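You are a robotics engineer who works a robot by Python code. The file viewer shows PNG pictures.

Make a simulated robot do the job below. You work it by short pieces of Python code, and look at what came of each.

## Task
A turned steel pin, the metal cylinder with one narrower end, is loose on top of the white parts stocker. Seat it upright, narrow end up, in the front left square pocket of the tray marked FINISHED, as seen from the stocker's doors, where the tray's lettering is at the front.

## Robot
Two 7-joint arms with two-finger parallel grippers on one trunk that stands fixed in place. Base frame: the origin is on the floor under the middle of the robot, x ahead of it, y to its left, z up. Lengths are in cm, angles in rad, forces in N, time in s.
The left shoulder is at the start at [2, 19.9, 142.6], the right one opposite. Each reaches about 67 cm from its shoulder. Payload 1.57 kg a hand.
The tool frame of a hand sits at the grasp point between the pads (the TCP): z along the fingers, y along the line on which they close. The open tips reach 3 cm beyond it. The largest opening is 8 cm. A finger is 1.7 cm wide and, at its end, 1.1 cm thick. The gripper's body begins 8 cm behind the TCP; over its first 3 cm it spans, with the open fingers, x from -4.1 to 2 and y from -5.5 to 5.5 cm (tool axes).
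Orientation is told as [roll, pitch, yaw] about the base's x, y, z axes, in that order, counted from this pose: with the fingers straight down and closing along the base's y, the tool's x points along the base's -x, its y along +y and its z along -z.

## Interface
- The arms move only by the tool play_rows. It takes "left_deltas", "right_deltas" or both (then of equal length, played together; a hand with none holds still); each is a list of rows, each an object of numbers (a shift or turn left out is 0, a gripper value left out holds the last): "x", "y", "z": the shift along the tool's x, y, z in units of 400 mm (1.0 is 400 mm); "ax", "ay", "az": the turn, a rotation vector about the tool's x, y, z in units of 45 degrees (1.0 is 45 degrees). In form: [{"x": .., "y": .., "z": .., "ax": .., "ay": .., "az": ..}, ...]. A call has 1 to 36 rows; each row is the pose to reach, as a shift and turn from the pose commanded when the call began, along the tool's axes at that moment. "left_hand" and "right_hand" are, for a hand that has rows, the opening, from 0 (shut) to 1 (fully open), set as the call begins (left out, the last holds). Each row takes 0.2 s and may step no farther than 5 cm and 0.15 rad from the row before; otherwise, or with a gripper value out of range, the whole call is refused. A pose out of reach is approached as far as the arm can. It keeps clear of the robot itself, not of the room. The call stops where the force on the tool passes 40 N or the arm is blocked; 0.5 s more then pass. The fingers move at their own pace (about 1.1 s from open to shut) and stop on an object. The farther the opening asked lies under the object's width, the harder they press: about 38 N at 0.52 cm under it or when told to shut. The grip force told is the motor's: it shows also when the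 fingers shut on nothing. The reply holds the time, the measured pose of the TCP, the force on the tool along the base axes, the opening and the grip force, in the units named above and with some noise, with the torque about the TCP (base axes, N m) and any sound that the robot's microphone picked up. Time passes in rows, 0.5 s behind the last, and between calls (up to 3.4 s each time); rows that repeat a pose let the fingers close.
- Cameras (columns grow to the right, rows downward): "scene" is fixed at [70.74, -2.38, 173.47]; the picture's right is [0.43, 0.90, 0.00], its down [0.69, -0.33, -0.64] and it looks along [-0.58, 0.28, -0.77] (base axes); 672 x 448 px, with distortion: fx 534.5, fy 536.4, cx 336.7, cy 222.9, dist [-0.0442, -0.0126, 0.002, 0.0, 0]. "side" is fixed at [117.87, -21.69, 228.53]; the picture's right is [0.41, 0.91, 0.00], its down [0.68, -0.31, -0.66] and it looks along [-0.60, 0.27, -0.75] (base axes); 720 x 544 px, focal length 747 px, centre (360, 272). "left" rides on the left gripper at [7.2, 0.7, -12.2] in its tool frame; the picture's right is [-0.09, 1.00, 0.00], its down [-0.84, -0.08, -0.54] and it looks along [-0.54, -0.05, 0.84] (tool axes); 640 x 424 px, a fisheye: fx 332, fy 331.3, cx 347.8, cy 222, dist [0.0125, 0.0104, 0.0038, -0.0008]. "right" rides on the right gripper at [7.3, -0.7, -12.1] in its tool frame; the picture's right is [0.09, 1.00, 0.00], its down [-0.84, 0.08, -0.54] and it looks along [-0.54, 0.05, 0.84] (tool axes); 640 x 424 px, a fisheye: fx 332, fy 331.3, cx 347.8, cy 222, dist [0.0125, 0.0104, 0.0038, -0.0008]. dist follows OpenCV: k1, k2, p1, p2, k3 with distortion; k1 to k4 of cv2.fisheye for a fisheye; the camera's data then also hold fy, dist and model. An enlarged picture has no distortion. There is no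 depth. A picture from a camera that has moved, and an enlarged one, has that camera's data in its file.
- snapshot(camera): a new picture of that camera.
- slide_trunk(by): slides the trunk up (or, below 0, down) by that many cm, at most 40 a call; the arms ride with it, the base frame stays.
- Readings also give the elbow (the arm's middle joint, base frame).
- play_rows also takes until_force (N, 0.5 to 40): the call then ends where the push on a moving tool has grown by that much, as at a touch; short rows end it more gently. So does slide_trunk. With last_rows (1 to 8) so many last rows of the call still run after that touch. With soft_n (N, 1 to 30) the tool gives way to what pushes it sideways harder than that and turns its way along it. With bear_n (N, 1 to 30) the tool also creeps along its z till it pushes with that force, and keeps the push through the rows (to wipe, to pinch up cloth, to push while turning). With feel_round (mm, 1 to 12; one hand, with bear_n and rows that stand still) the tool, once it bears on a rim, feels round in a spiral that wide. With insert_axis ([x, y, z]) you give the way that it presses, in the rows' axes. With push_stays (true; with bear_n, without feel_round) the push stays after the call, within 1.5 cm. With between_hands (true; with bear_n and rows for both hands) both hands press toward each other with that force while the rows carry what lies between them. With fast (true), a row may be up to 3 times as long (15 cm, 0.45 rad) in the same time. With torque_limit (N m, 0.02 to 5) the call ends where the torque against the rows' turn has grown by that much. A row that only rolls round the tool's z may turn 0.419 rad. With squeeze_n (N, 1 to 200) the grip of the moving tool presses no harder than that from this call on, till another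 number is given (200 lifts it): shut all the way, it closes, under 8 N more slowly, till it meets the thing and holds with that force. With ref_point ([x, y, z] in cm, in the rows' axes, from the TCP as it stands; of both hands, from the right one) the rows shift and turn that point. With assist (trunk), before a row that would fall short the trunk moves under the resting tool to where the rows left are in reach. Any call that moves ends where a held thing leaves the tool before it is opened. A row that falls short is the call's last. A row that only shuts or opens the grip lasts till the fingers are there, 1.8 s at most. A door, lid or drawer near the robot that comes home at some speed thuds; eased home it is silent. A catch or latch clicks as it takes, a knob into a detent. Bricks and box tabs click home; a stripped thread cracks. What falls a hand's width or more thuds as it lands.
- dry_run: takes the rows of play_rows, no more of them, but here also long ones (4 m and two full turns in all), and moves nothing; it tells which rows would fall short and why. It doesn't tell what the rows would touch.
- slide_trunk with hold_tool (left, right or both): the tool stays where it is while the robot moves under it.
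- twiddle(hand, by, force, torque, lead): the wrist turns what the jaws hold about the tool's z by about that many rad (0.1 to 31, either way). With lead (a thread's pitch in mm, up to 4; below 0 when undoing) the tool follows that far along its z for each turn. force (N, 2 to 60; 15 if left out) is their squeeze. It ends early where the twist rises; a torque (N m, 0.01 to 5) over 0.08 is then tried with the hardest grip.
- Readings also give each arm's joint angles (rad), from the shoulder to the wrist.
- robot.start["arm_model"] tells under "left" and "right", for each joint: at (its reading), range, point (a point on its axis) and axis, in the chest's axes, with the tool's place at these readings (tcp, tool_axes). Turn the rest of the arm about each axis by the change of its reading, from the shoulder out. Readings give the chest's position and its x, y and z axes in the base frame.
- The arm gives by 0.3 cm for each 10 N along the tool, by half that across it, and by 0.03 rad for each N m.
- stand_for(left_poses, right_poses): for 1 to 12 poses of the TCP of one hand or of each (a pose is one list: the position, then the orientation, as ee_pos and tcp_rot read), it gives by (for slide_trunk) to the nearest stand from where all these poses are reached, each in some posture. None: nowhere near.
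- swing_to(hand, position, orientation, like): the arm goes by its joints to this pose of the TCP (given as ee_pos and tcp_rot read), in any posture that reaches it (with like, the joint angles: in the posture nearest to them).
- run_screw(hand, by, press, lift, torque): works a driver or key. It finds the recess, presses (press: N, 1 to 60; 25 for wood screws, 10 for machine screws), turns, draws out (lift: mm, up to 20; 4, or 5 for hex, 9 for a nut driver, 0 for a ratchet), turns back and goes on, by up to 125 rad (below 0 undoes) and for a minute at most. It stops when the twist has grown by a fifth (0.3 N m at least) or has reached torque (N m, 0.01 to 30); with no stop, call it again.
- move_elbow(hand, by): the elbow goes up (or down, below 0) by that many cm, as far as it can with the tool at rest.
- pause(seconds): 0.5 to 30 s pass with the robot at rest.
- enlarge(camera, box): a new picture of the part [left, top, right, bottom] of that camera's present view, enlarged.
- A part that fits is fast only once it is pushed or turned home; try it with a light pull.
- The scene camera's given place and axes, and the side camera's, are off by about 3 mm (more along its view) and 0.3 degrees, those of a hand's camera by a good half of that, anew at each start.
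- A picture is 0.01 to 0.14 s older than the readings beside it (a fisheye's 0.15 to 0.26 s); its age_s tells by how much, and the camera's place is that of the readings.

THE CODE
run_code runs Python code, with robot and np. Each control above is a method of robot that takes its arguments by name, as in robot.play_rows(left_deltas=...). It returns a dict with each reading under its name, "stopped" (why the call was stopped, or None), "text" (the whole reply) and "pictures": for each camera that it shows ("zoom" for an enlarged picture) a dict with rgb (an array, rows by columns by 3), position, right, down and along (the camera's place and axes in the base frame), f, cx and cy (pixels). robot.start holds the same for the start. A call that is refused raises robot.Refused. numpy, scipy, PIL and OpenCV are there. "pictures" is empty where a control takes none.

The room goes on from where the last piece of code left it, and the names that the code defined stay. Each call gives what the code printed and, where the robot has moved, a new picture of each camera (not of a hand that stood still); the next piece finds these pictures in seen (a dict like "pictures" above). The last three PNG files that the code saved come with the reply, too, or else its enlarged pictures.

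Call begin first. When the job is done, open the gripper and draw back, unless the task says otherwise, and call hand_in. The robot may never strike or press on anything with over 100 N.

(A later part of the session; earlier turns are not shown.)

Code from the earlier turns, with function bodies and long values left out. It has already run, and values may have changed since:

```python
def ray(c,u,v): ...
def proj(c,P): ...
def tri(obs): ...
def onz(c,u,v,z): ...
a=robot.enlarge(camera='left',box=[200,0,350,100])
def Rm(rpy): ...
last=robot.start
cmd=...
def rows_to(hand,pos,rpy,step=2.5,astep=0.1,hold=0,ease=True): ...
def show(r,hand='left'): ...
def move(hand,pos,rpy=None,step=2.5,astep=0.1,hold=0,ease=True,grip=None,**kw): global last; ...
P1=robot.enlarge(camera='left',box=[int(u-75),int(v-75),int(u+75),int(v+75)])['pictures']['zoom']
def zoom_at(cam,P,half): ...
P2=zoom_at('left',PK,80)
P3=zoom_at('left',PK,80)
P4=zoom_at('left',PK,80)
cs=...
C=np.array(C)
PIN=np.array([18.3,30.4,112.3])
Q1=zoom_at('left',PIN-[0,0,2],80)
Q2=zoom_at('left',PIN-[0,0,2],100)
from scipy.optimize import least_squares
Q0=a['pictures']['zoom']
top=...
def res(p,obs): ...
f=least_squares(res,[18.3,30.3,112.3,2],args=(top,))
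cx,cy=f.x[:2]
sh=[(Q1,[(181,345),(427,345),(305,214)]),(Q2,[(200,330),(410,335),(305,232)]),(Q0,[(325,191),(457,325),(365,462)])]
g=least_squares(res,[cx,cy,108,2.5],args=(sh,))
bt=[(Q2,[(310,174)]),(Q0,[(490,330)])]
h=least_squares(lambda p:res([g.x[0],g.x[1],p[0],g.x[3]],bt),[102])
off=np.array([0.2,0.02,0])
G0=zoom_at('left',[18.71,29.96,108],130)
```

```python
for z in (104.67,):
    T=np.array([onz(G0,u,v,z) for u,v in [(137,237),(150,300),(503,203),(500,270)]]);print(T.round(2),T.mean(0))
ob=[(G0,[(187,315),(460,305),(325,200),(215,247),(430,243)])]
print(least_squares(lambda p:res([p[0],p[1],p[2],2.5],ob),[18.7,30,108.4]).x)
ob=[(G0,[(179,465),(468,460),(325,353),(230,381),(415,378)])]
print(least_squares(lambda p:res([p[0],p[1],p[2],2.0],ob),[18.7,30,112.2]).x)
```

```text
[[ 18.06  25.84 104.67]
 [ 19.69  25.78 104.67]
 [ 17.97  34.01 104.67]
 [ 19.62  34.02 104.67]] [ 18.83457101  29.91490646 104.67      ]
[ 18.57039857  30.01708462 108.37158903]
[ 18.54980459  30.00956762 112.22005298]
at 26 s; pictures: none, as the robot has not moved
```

```python
move('left',cmd['left'][0]+[-0.27,0.08,-0.1],None,hold=2)
r=move('left',cmd['left'][0],None,hold=9,grip=0.0)
GR=np.array(r['left_ee_pos'])
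G1=zoom_at('left',[18.71,29.96,108],130)
move('left',cmd['left'][0]+[0,0,1.8],None,step=0.4,hold=4)
print(last['text'])
G2=zoom_at('left',np.array(last['left_ee_pos'])+[0,0,0.4],130)
```

```text
stopped None | ee_pos=[18.7, 30.06, 107.55] tcp_rot=[0.003, 0.001, 0.005] contact_force=[-0.8, 0.3, -0.9] wrist_torque=[0.0, 0.01, 0.03] grip_width=7.99 finger_force=0.1
stopped None | ee_pos=[18.7, 30.01, 107.55] tcp_rot=[0.001, 0.001, 0.005] contact_force=[0.4, 0.4, -0.1] wrist_torque=[-0.1, 0.15, 0.0] grip_width=5.0 finger_force=38.1
stopped None | ee_pos=[18.54, 30.15, 109.37] tcp_rot=[0.001, 0.001, 0.005] contact_force=[-0.2, -0.4, -14.0] wrist_torque=[-0.01, -0.02, -0.01] grip_width=5.0 finger_force=38.1
t: 32.0
left_ee_pos: [18.54, 30.15, 109.37]
left_tcp_rot: [0.001, 0.001, 0.005]
left_contact_force: [-0.2, -0.4, -14.0]
left_mean force: [0.22, 0.02, -13.97]
left_wrist_torque: [-0.01, -0.02, -0.01]
left_grip_width: 5.0
left_finger_force: 38.1
left_joint angles: [0.714, 1.555, -1.347, 2.33, 1.096, -1.138, 0.883]
left_elbow: [4.17, 43.76, 140.79]
right_ee_pos: [29.27, -5.95, 127.14]
right_tcp_rot: [0.001, 0.0, -0.001]
right_contact_force: [-0.6, -0.3, 0.5]
right_mean force: [0.13, 0.19, -0.01]
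right_wrist_torque: [0.0, 0.03, -0.03]
right_grip_width: 8.02
right_finger_force: 0.1
right_joint angles: [1.604, 0.422, -1.382, 1.899, -1.477, 1.751, -1.653]
right_elbow: [25.07, -27.09, 143.73]
left joints allow a turn about the tool's z of: [3.84, -2.094]
trunk travel left (down, up): [-80.1, 43.9]
chest position: [0.07, 0.03, 142.61]
chest axes: [[1.0, 0.0, -0.0005], [0.0, 1.0, -0.0007], [0.0005, 0.0007, 1.0]]
at 32 s; pictures: scene, left, side, 055_zoom.png, 058_zoom.png
```

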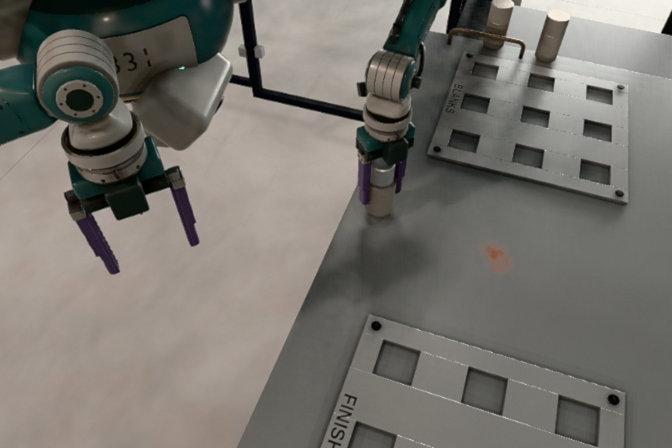

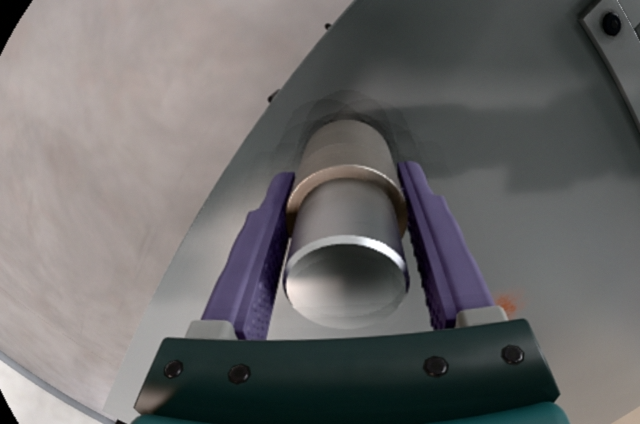

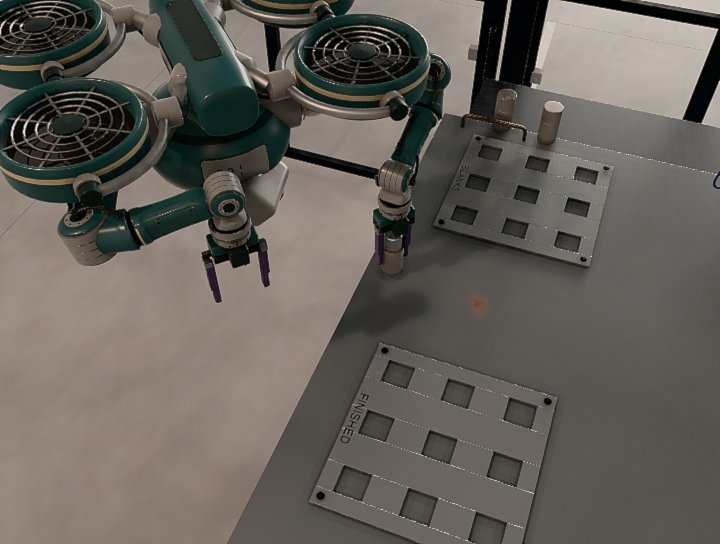

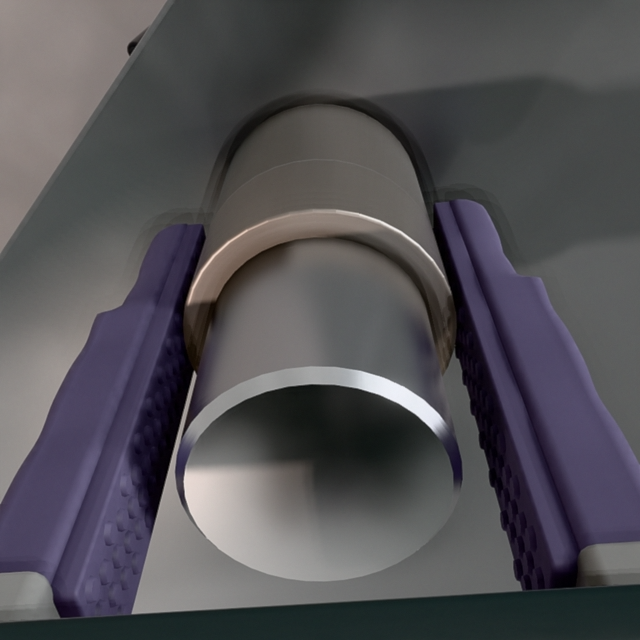

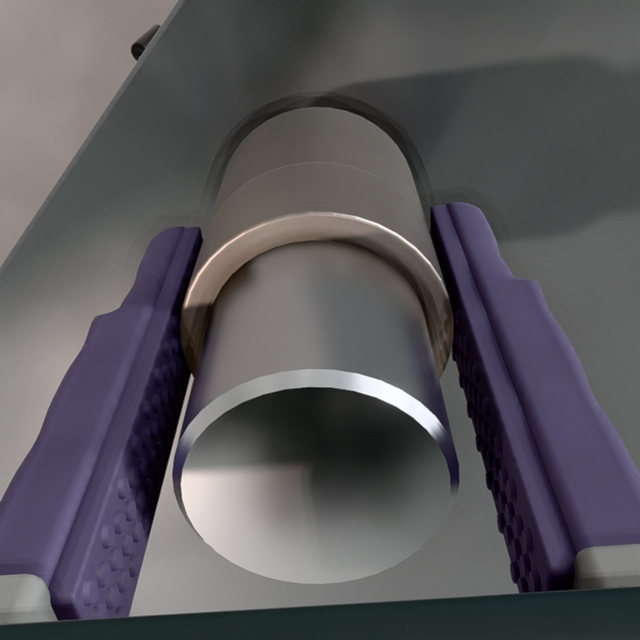

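```python
PK=C.mean(0)
move('left',[19.5,29.7,112.5],None,step=0.8)
move('left',[PK[0],PK[1],112.0],None,step=1.3,hold=3)
print(last['text'])
H1=zoom_at('left',np.array(last['left_ee_pos'])+[0,0,-3],130)
H1s=zoom_at('scene',PK+[0,0,4],70)
H1d=zoom_at('side',PK+[0,0,4],55)
```

```text
stopped None | ee_pos=[19.34, 29.66, 112.44] tcp_rot=[0.001, 0.001, 0.005] contact_force=[-0.1, 0.2, -12.3] wrist_torque=[0.02, -0.02, -0.03] grip_width=5.0 finger_force=37.7
stopped None | ee_pos=[44.4, 19.16, 111.86] tcp_rot=[-0.001, 0.004, 0.004] contact_force=[-0.5, 0.6, -13.9] wrist_torque=[-0.02, -0.01, 0.01] grip_width=5.0 finger_force=38.1
t: 41.2
left_ee_pos: [44.4, 19.16, 111.86]
left_tcp_rot: [-0.001, 0.004, 0.004]
left_contact_force: [-0.5, 0.6, -13.9]
left_mean force: [-0.09, 0.31, -13.84]
left_wrist_torque: [-0.02, -0.01, 0.01]
left_grip_width: 5.0
left_finger_force: 38.1
left_joint angles: [1.211, 0.4, -1.234, 0.915, 1.196, -1.517, 0.471]
left_elbow: [23.73, 26.6, 135.15]
right_ee_pos: [29.23, -5.94, 127.12]
right_tcp_rot: [0.001, 0.002, -0.001]
right_contact_force: [-0.1, 0.3, -0.2]
right_mean force: [0.13, 0.03, 0.21]
right_wrist_torque: [0.02, 0.04, 0.02]
right_grip_width: 8.02
right_finger_force: 0.0
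right_joint angles: [1.607, 0.421, -1.379, 1.897, -1.471, 1.756, -1.653]
right_elbow: [24.92, -27.31, 143.71]
left joints allow a turn about the tool's z of: [3.491, -2.618]
trunk travel left (down, up): [-80.1, 43.9]
chest position: [-0.07, 0.01, 142.35]
chest axes: [[1.0, 0.0, -0.0012], [0.0, 1.0, -0.0006], [0.0012, 0.0006, 1.0]]
at 41 s; pictures: scene, left, side, 063_zoom.png, 065_zoom.png, 067_zoom.png
```

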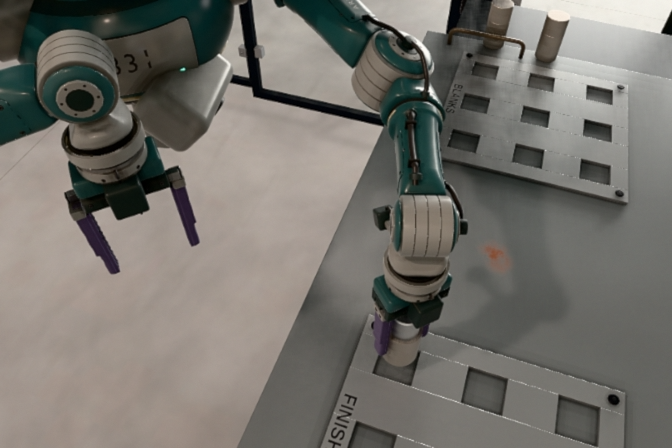

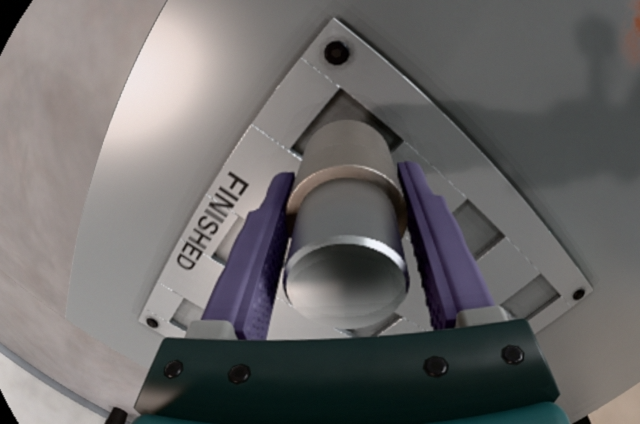

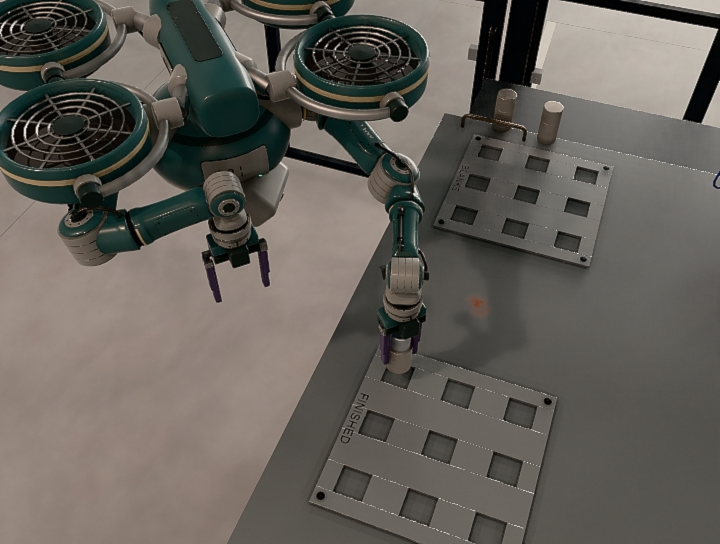

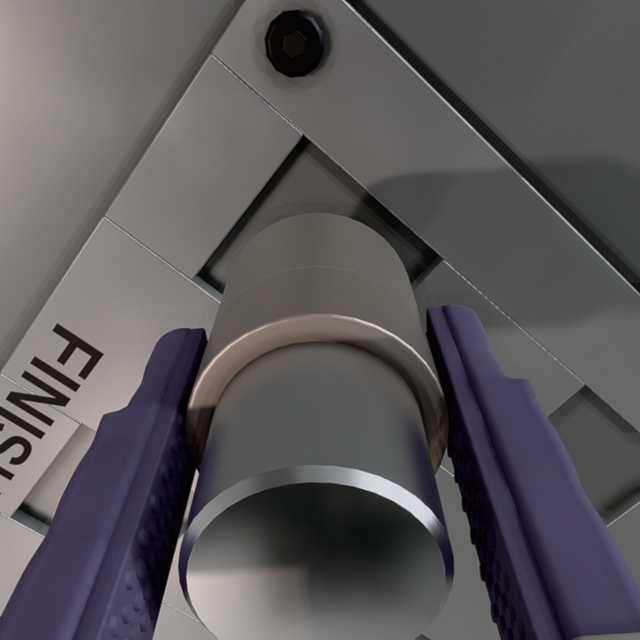

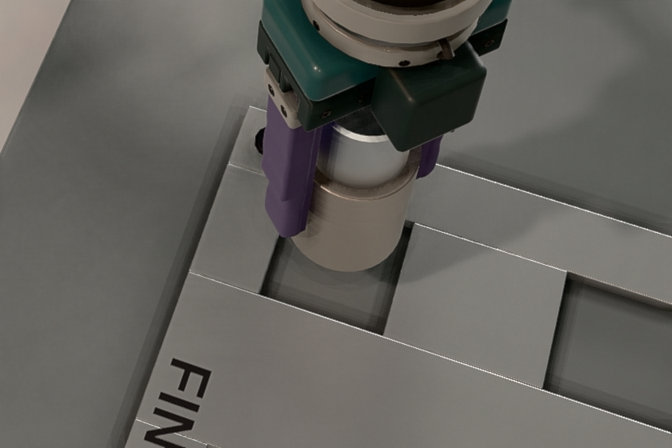

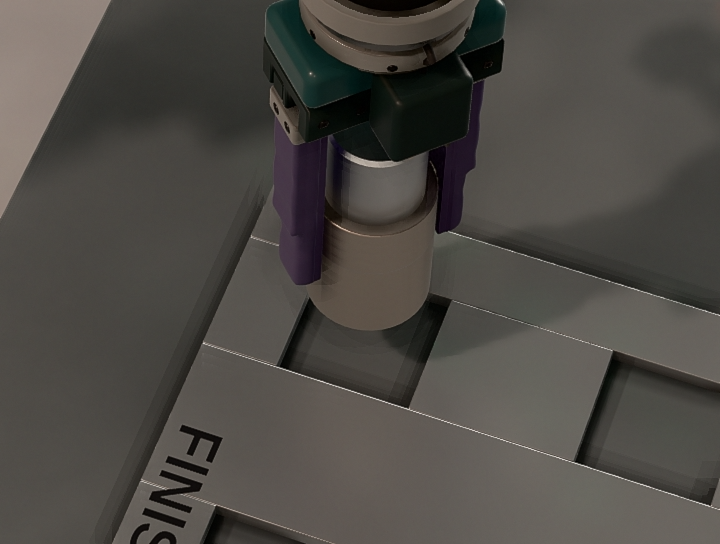

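```python
move('left',cmd['left'][0]+[0.2,-0.05,-2.7],None,step=0.5,hold=3,until_force=5)
print(last['chest position'],last['left_joint angles'])
H2=zoom_at('left',np.array(last['left_ee_pos'])+[0,0,-5],85)
H2s=zoom_at('scene',PK+[0,0,2],45)
H2d=zoom_at('side',PK+[0,0,2],45)
```

```text
stopped None | ee_pos=[44.66, 19.14, 109.15] tcp_rot=[-0.001, 0.002, 0.004] contact_force=[-0.2, 0.4, -13.0] wrist_torque=[0.02, -0.01, 0.0] grip_width=5.0 finger_force=38.2
[-0.07, 0.01, 142.35] [1.175, 0.344, -1.239, 0.787, 1.175, -1.44, 0.412]
at 44 s; pictures: scene, left, side, 071_zoom.png, 073_zoom.png, 075_zoom.png
```

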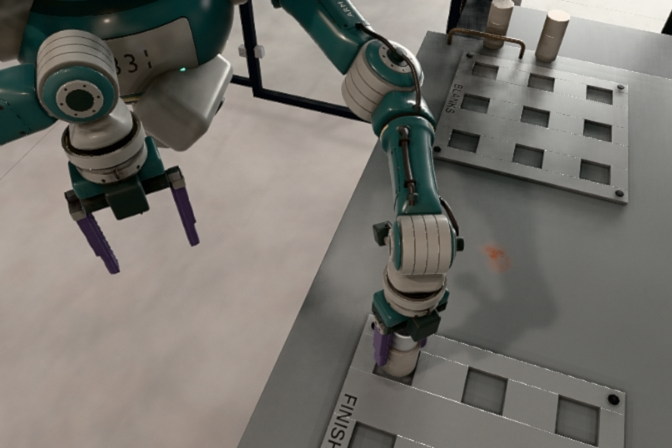

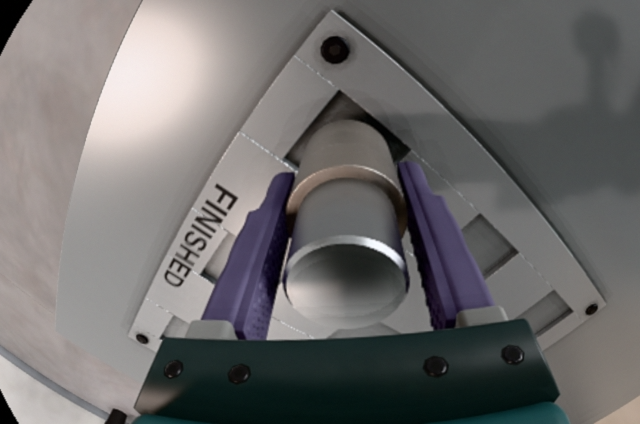

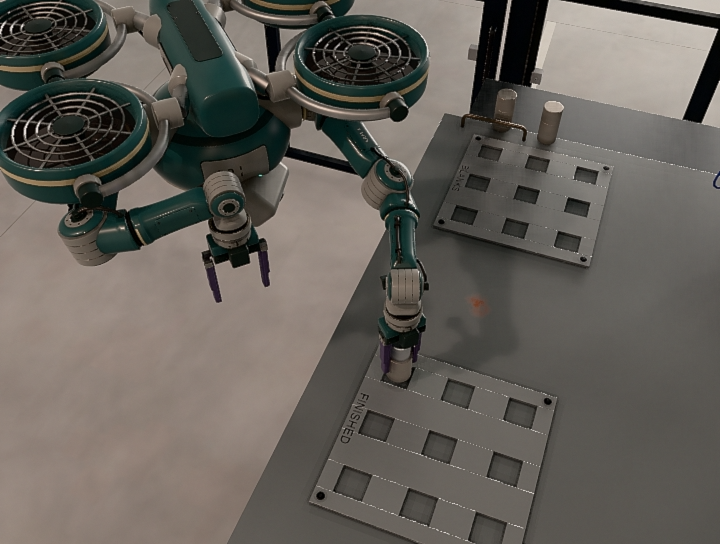

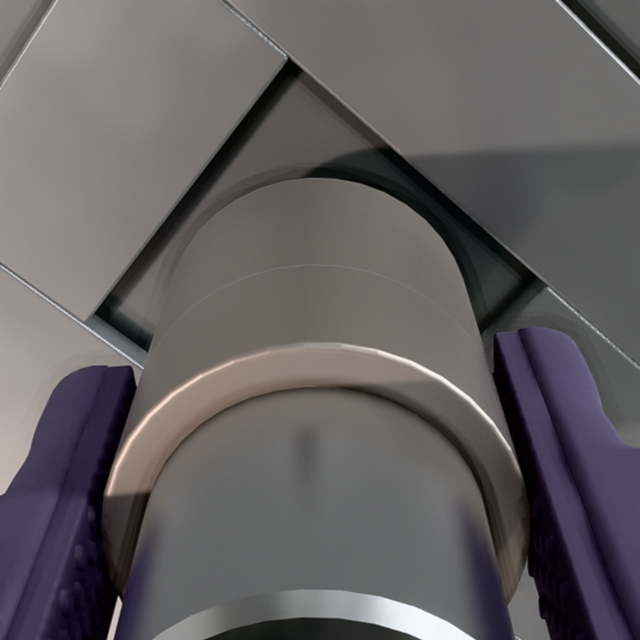

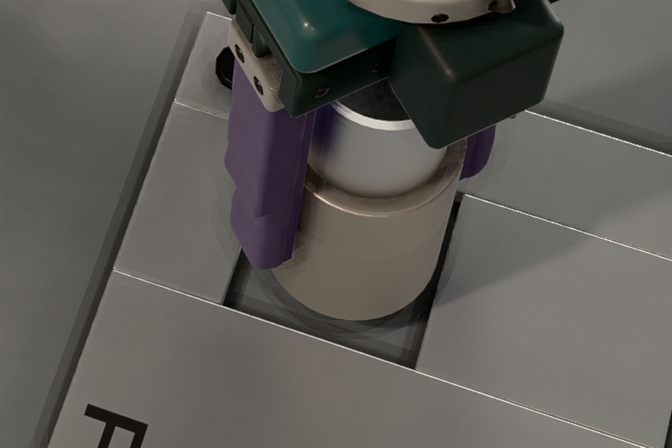

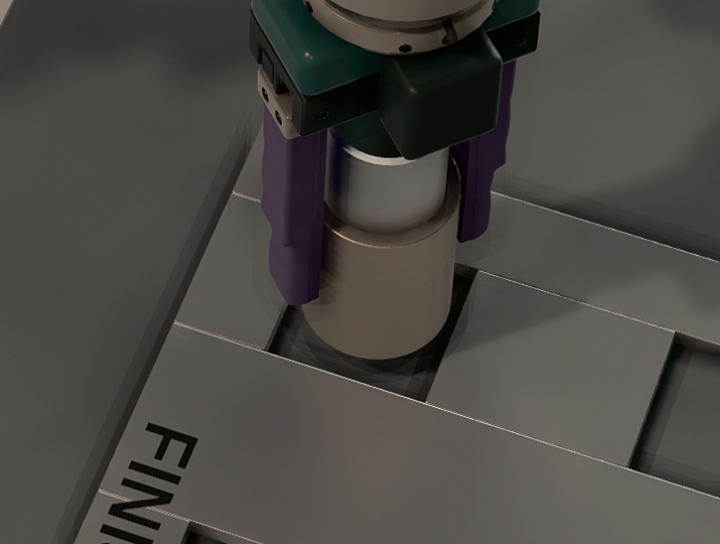

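```python
zf=101.93+(109.15-107.55)
for name,c,diag,foot in (('hand',H2,[(84,324),(548,286)],[(315,177),(240,196),(185,245),(390,194),(450,248)]),
                         ('scene',H2s,[(222,305),(465,194)],[(352,320),(300,304),(280,281),(400,309),(425,287)]),
                         ('side',H2d,[(265,351),(478,269)],[(378,359),(330,345),(309,322),(420,349),(445,325)])):
    pc=np.mean([onz(c,u,v,102.92) for u,v in diag],0)
    f=least_squares(lambda p:res([p[0],p[1],zf,2.5],[(c,foot)]),pc[:2])
    print(name,pc.round(2),f.x.round(2),'pin-pocket',(f.x-pc[:2]).round(2),f.fun.round(2))
```

```text
hand [ 44.54  19.01 102.92] [44.73 19.04] pin-pocket [0.19 0.04] [-0.02 -0.01  0.02 -0.    0.02]
scene [ 44.48  19.61 102.92] [44.45 19.73] pin-pocket [-0.04  0.12] [-0.01  0.04 -0.04 -0.01 -0.  ]
side [ 44.72  19.43 102.92] [44.61 19.61] pin-pocket [-0.1   0.18] [-0.01  0.02 -0.01  0.    0.  ]
at 44 s; pictures: none, as the robot has not moved
```

```python
move('left',cmd['left'][0]+[-0.1,-0.07,0],None,hold=2)
r=move('left',cmd['left'][0]+[0,0,-1.9],None,step=0.1,ease=False,hold=2,until_force=7)
print(r['text'])
r=robot.pause(seconds=1);show(r)
H3=zoom_at('left',np.array(r['left_ee_pos'])+[0,0,-5],85)
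H3s=zoom_at('scene',PK+[0,0,2],45)
```

```text
stopped None | ee_pos=[44.59, 19.1, 109.09] tcp_rot=[-0.001, 0.002, 0.004] contact_force=[0.7, 0.3, -14.3] wrist_torque=[0.03, 0.02, -0.01] grip_width=5.0 finger_force=38.3
stopped stopped in row 21 (left hand): the force on the tool changed by as much as was asked; the commanded pose now lies on the row's line, as far along as the tool got | ee_pos=[44.49, 19.08, 107.61] tcp_rot=[-0.001, 0.002, 0.004] contact_force=[-0.6, 0.3, -14.2] wrist_torque=[-0.03, 0.04, 0.01] grip_width=5.0 finger_force=38.2
t: 49.2
left_ee_pos: [44.49, 19.08, 107.61]
left_tcp_rot: [-0.001, 0.002, 0.004]
left_contact_force: [-0.6, 0.3, -14.2]
left_wrist_torque: [-0.03, 0.04, 0.01]
left_grip_width: 5.0
left_finger_force: 38.2
left_joint angles: [1.147, 0.319, -1.239, 0.74, 1.161, -1.401, 0.393]
left_elbow: [23.63, 24.78, 133.3]
right_ee_pos: [29.23, -5.94, 127.12]
right_tcp_rot: [0.001, 0.002, -0.001]
right_contact_force: [-0.4, -0.9, -0.1]
right_wrist_torque: [0.01, -0.01, 0.0]
right_grip_width: 8.02
right_finger_force: 0.0
right_joint angles: [1.607, 0.421, -1.379, 1.897, -1.471, 1.756, -1.653]
right_elbow: [24.92, -27.31, 143.71]
left joints allow a turn about the tool's z of: [3.316, -2.618]
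trunk travel left (down, up): [-79.9, 44.1]
chest position: [-0.07, 0.01, 142.35]
chest axes: [[1.0, 0.0, -0.0012], [0.0, 1.0, -0.0005], [0.0012, 0.0005, 1.0]]
stopped in row 21 (left hand): the force on the tool changed by as much as was asked; the commanded pose now lies on the row's line, as far along as the tool got
stopped None | ee_pos=[44.48, 19.05, 107.6] tcp_rot=[-0.001, 0.002, 0.004] contact_force=[-0.2, -1.5, -12.3] wrist_torque=[0.0, 0.0, -0.02] grip_width=5.0 finger_force=37.8
at 50 s; pictures: scene, left, side, 081_zoom.png, 083_zoom.png
```

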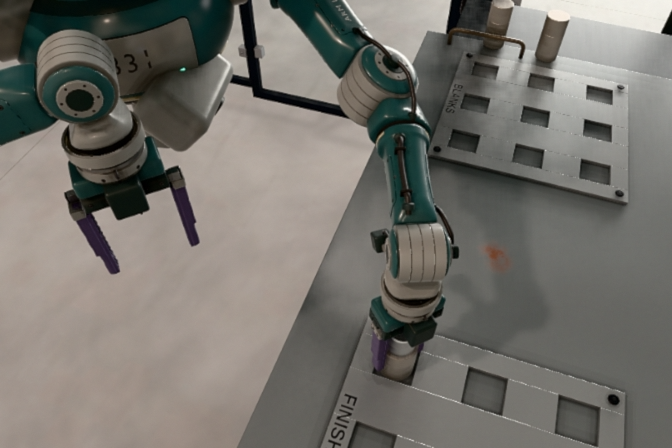

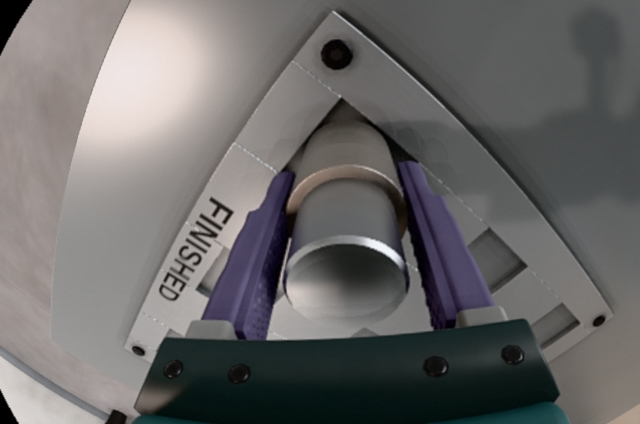

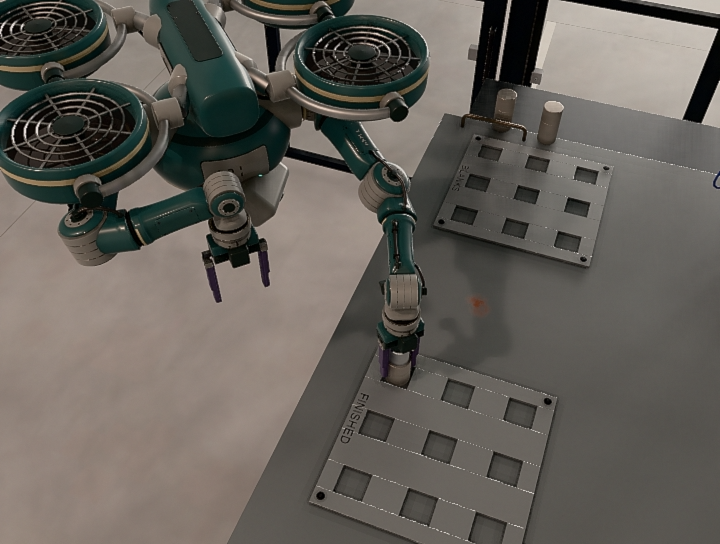

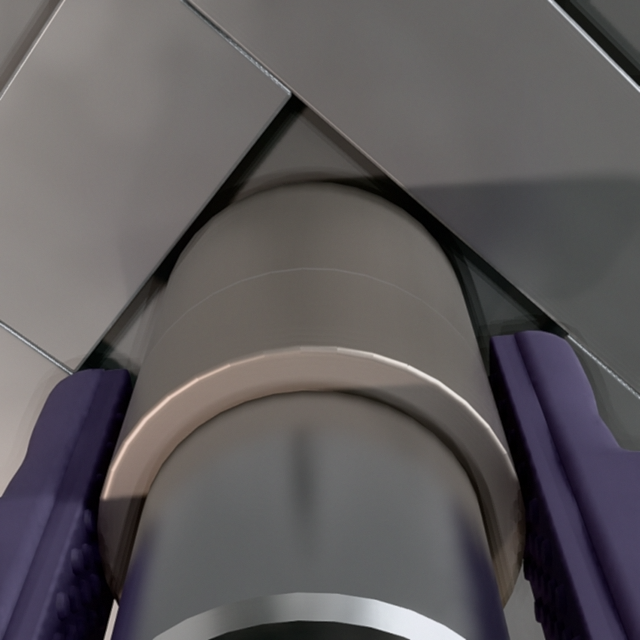

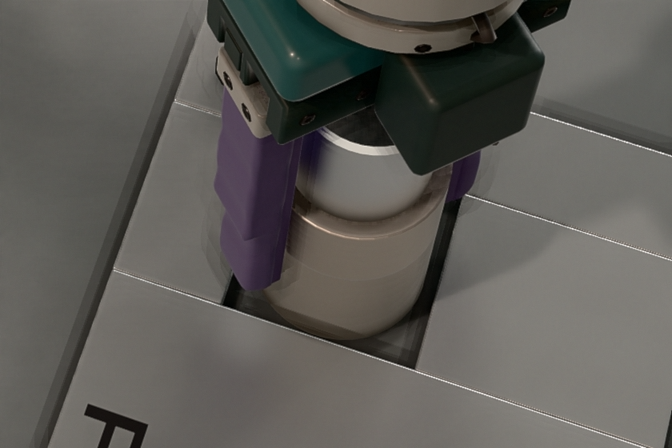

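```python
for i in range(5):
    r=move('left',cmd['left'][0]+[0,0,-0.12],None,hold=4)
    print(r.get('left_mean force'))
    if r['left_mean force'][2]>-3: break
```

```text
stopped None | ee_pos=[44.48, 19.05, 107.6] tcp_rot=[-0.001, 0.002, 0.004] contact_force=[-0.4, 0.4, -12.1] wrist_torque=[0.0, -0.04, 0.01] grip_width=5.0 finger_force=37.8
[-0.26, -0.31, -11.48]
stopped None | ee_pos=[44.52, 19.06, 107.6] tcp_rot=[-0.001, 0.002, 0.004] contact_force=[-1.5, -0.5, -5.4] wrist_torque=[-0.06, -0.08, -0.01] grip_width=5.0 finger_force=37.7
[-1.95, -0.42, -5.45]
stopped None | ee_pos=[44.53, 19.06, 107.6] tcp_rot=[-0.001, 0.002, 0.004] contact_force=[-2.6, 1.0, -3.0] wrist_torque=[-0.04, 0.16, 0.0] grip_width=5.0 finger_force=38.1
[-3.07, 0.65, -2.72]
at 53 s; pictures: scene, side
```

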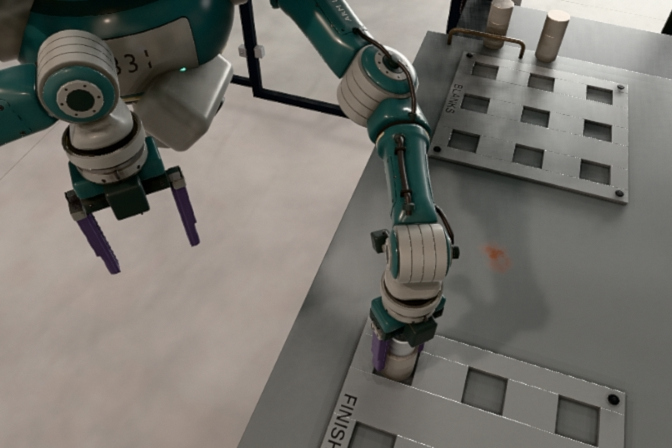

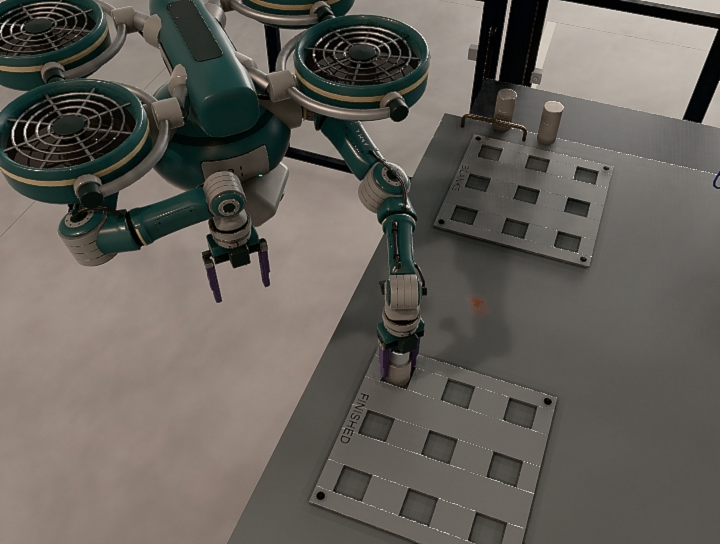

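```python
r=move('left',cmd['left'][0],None,hold=7,grip=1.0)
if r['left_grip_width']>7.5:
    move('left',cmd['left'][0]+[0,0,12],None,step=1.0,hold=2,until_force=6)
    print(last['text'])
    E1=zoom_at('left',PK+[0,0,4],90)
    E2=zoom_at('scene',PK+[0,0,4],60)
```

```text
stopped None | ee_pos=[44.46, 18.91, 107.62] tcp_rot=[-0.001, 0.004, 0.004] contact_force=[-0.2, 0.3, -0.7] wrist_torque=[0.01, -0.01, -0.02] grip_width=7.95 finger_force=0.1
stopped None | ee_pos=[44.52, 18.99, 119.16] tcp_rot=[-0.001, 0.004, 0.004] contact_force=[-0.7, -0.5, -0.1] wrist_torque=[0.0, -0.01, -0.01] grip_width=7.95 finger_force=0.0
t: 63.5
left_ee_pos: [44.52, 18.99, 119.16]
left_tcp_rot: [-0.001, 0.004, 0.004]
left_contact_force: [-0.7, -0.5, -0.1]
left_mean force: [0.44, -0.24, 0.4]
left_wrist_torque: [0.0, -0.01, -0.01]
left_grip_width: 7.95
left_finger_force: 0.0
left_joint angles: [1.323, 0.435, -1.148, 1.03, 1.215, -1.719, 0.525]
left_elbow: [24.37, 27.55, 137.89]
right_ee_pos: [29.3, -5.91, 127.15]
right_tcp_rot: [0.001, 0.0, -0.001]
right_contact_force: [1.1, 0.8, 0.7]
right_mean force: [-0.11, -0.25, 0.13]
right_wrist_torque: [-0.01, 0.0, -0.02]
right_grip_width: 8.02
right_finger_force: 0.1
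right_joint angles: [1.607, 0.421, -1.379, 1.897, -1.471, 1.756, -1.653]
right_elbow: [24.99, -27.46, 143.68]
left joints allow a turn about the tool's z of: [3.491, -2.618]
trunk travel left (down, up): [-79.9, 44.1]
chest position: [-0.06, 0.03, 142.41]
chest axes: [[1.0, 0.0, 0.0], [0.0, 1.0, 0.0], [0.0, 0.0, 1.0]]
at 63 s; pictures: scene, left, side, 092_zoom.png, 094_zoom.png
```

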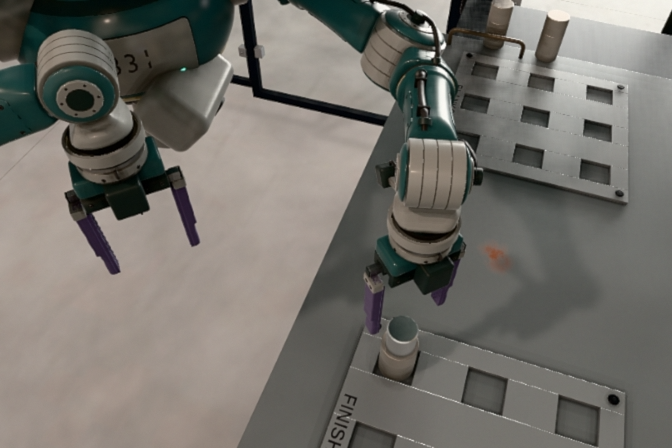

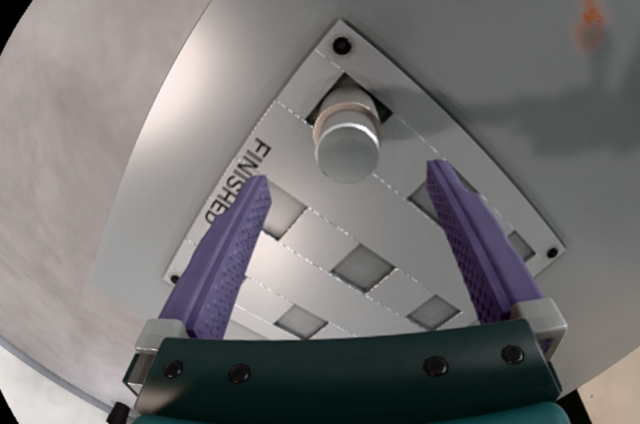

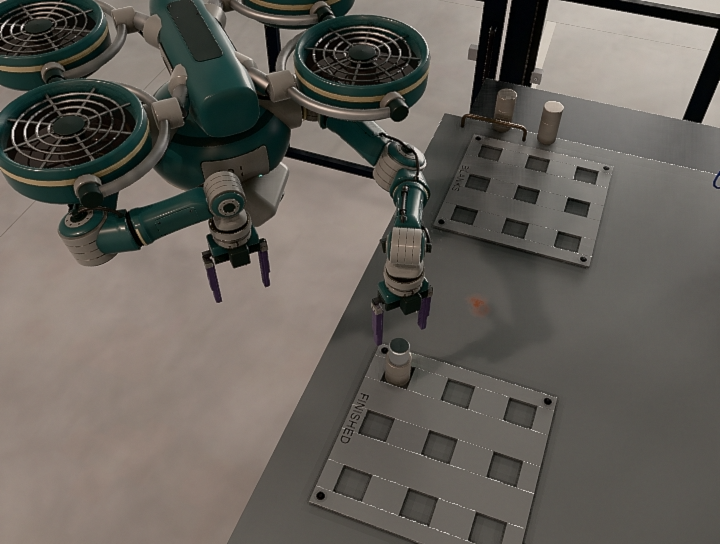

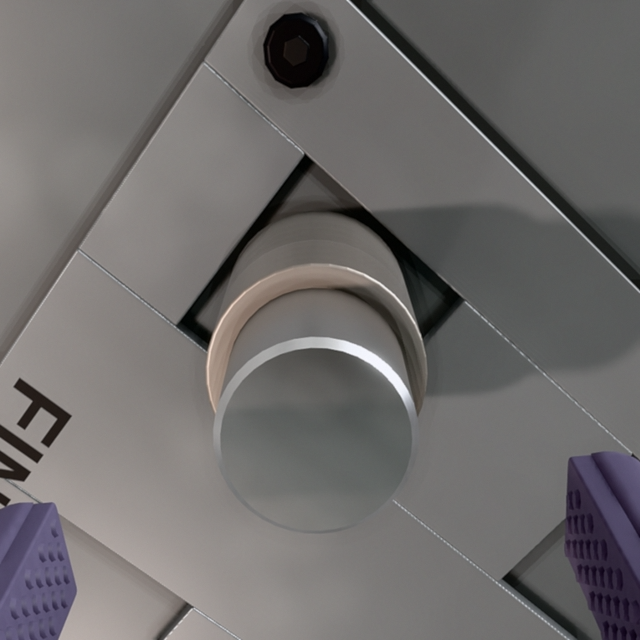

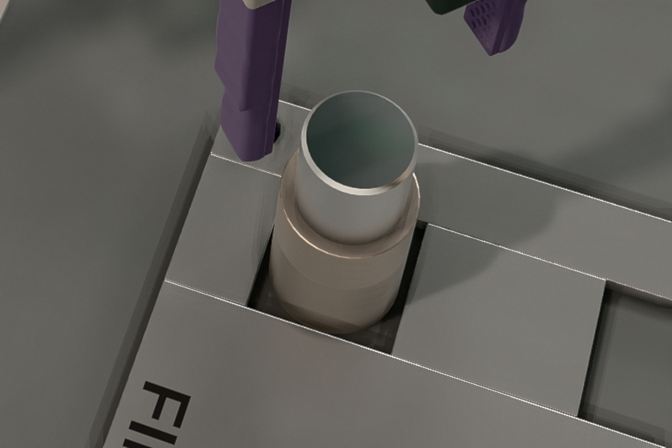

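```python
ob=[(E1,[(213,440),(419,435),(315,337),(316,533)])]
print('top',least_squares(lambda p:res([p[0],p[1],p[2],2.008],ob),[44.5,19,112.2]).x)
ob=[(E1,[(206,368),(427,365),(318,263),(245,290),(390,290)])]
print('shoulder',least_squares(lambda p:res([p[0],p[1],p[2],2.507],ob),[44.5,19,108.4]).x)
print('pocket',np.mean([onz(E1,u,v,102.92) for u,v in [(175,326),(465,300)]],0))
move('left',[41,21,124.5],None)
move('left',[27,34,124.5],[0,0,0],hold=2)
robot.pause(seconds=2)
F=robot.enlarge(camera='side',box=[290,320,580,544])
```

```text
top [ 44.6679691   18.99660023 112.18560923]
shoulder [ 44.68204307  19.0173204  108.34397581]
pocket [ 44.62562769  19.08936832 102.92      ]
stopped None | ee_pos=[41.04, 20.94, 124.63] tcp_rot=[0.001, -0.003, 0.003] contact_force=[-0.8, 0.8, 0.6] wrist_torque=[0.02, -0.04, 0.01] grip_width=7.95 finger_force=0.1
stopped None | ee_pos=[26.96, 33.82, 124.54] tcp_rot=[-0.001, -0.001, 0.003] contact_force=[0.0, 0.4, -0.2] wrist_torque=[0.0, 0.01, 0.0] grip_width=7.95 finger_force=0.1
at 70 s; pictures: scene, left, side, 099_zoom.png
```

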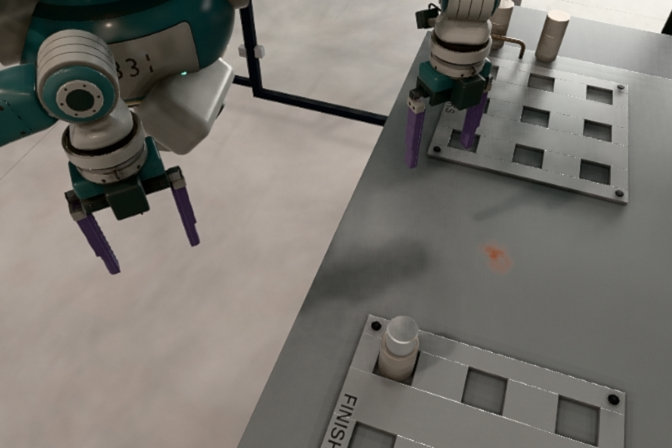

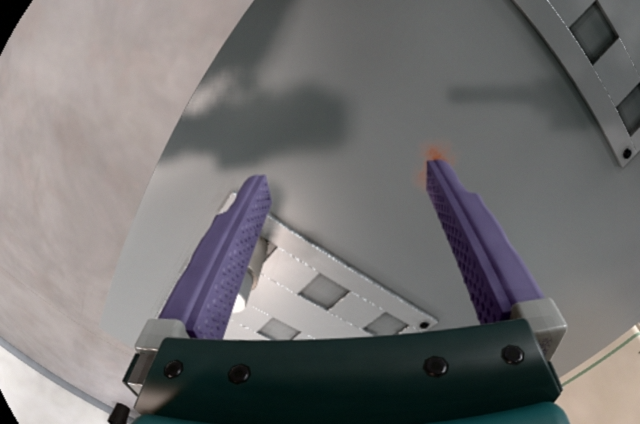

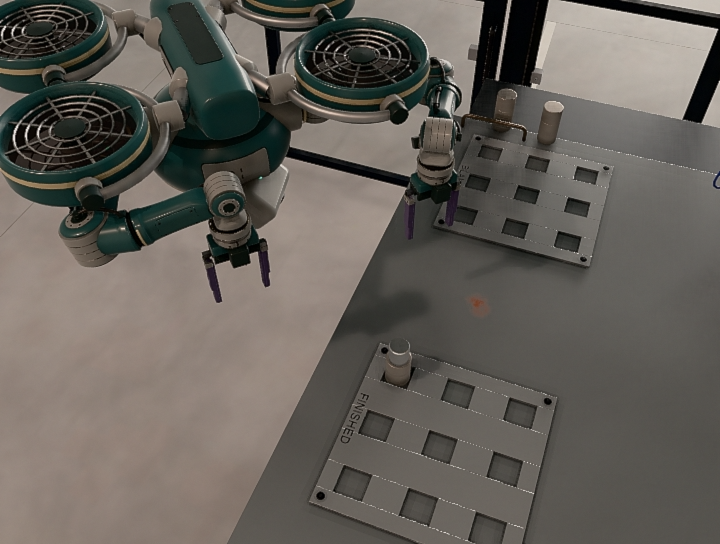

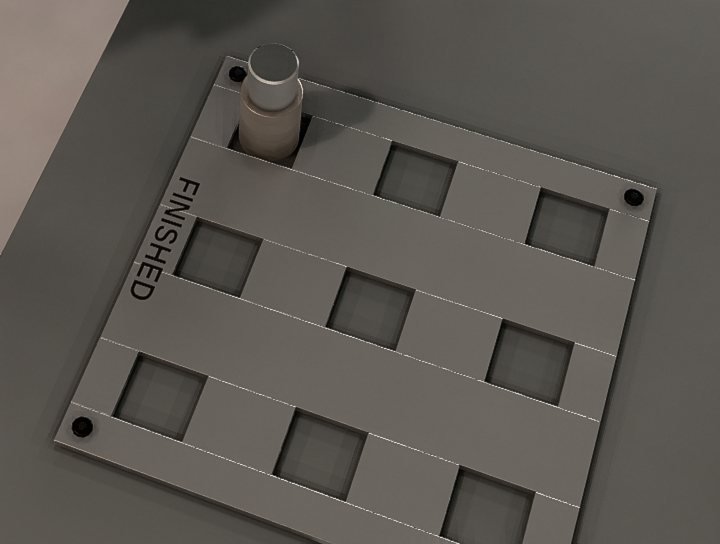

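Request:
hand_in()

```text
Handed in.
```

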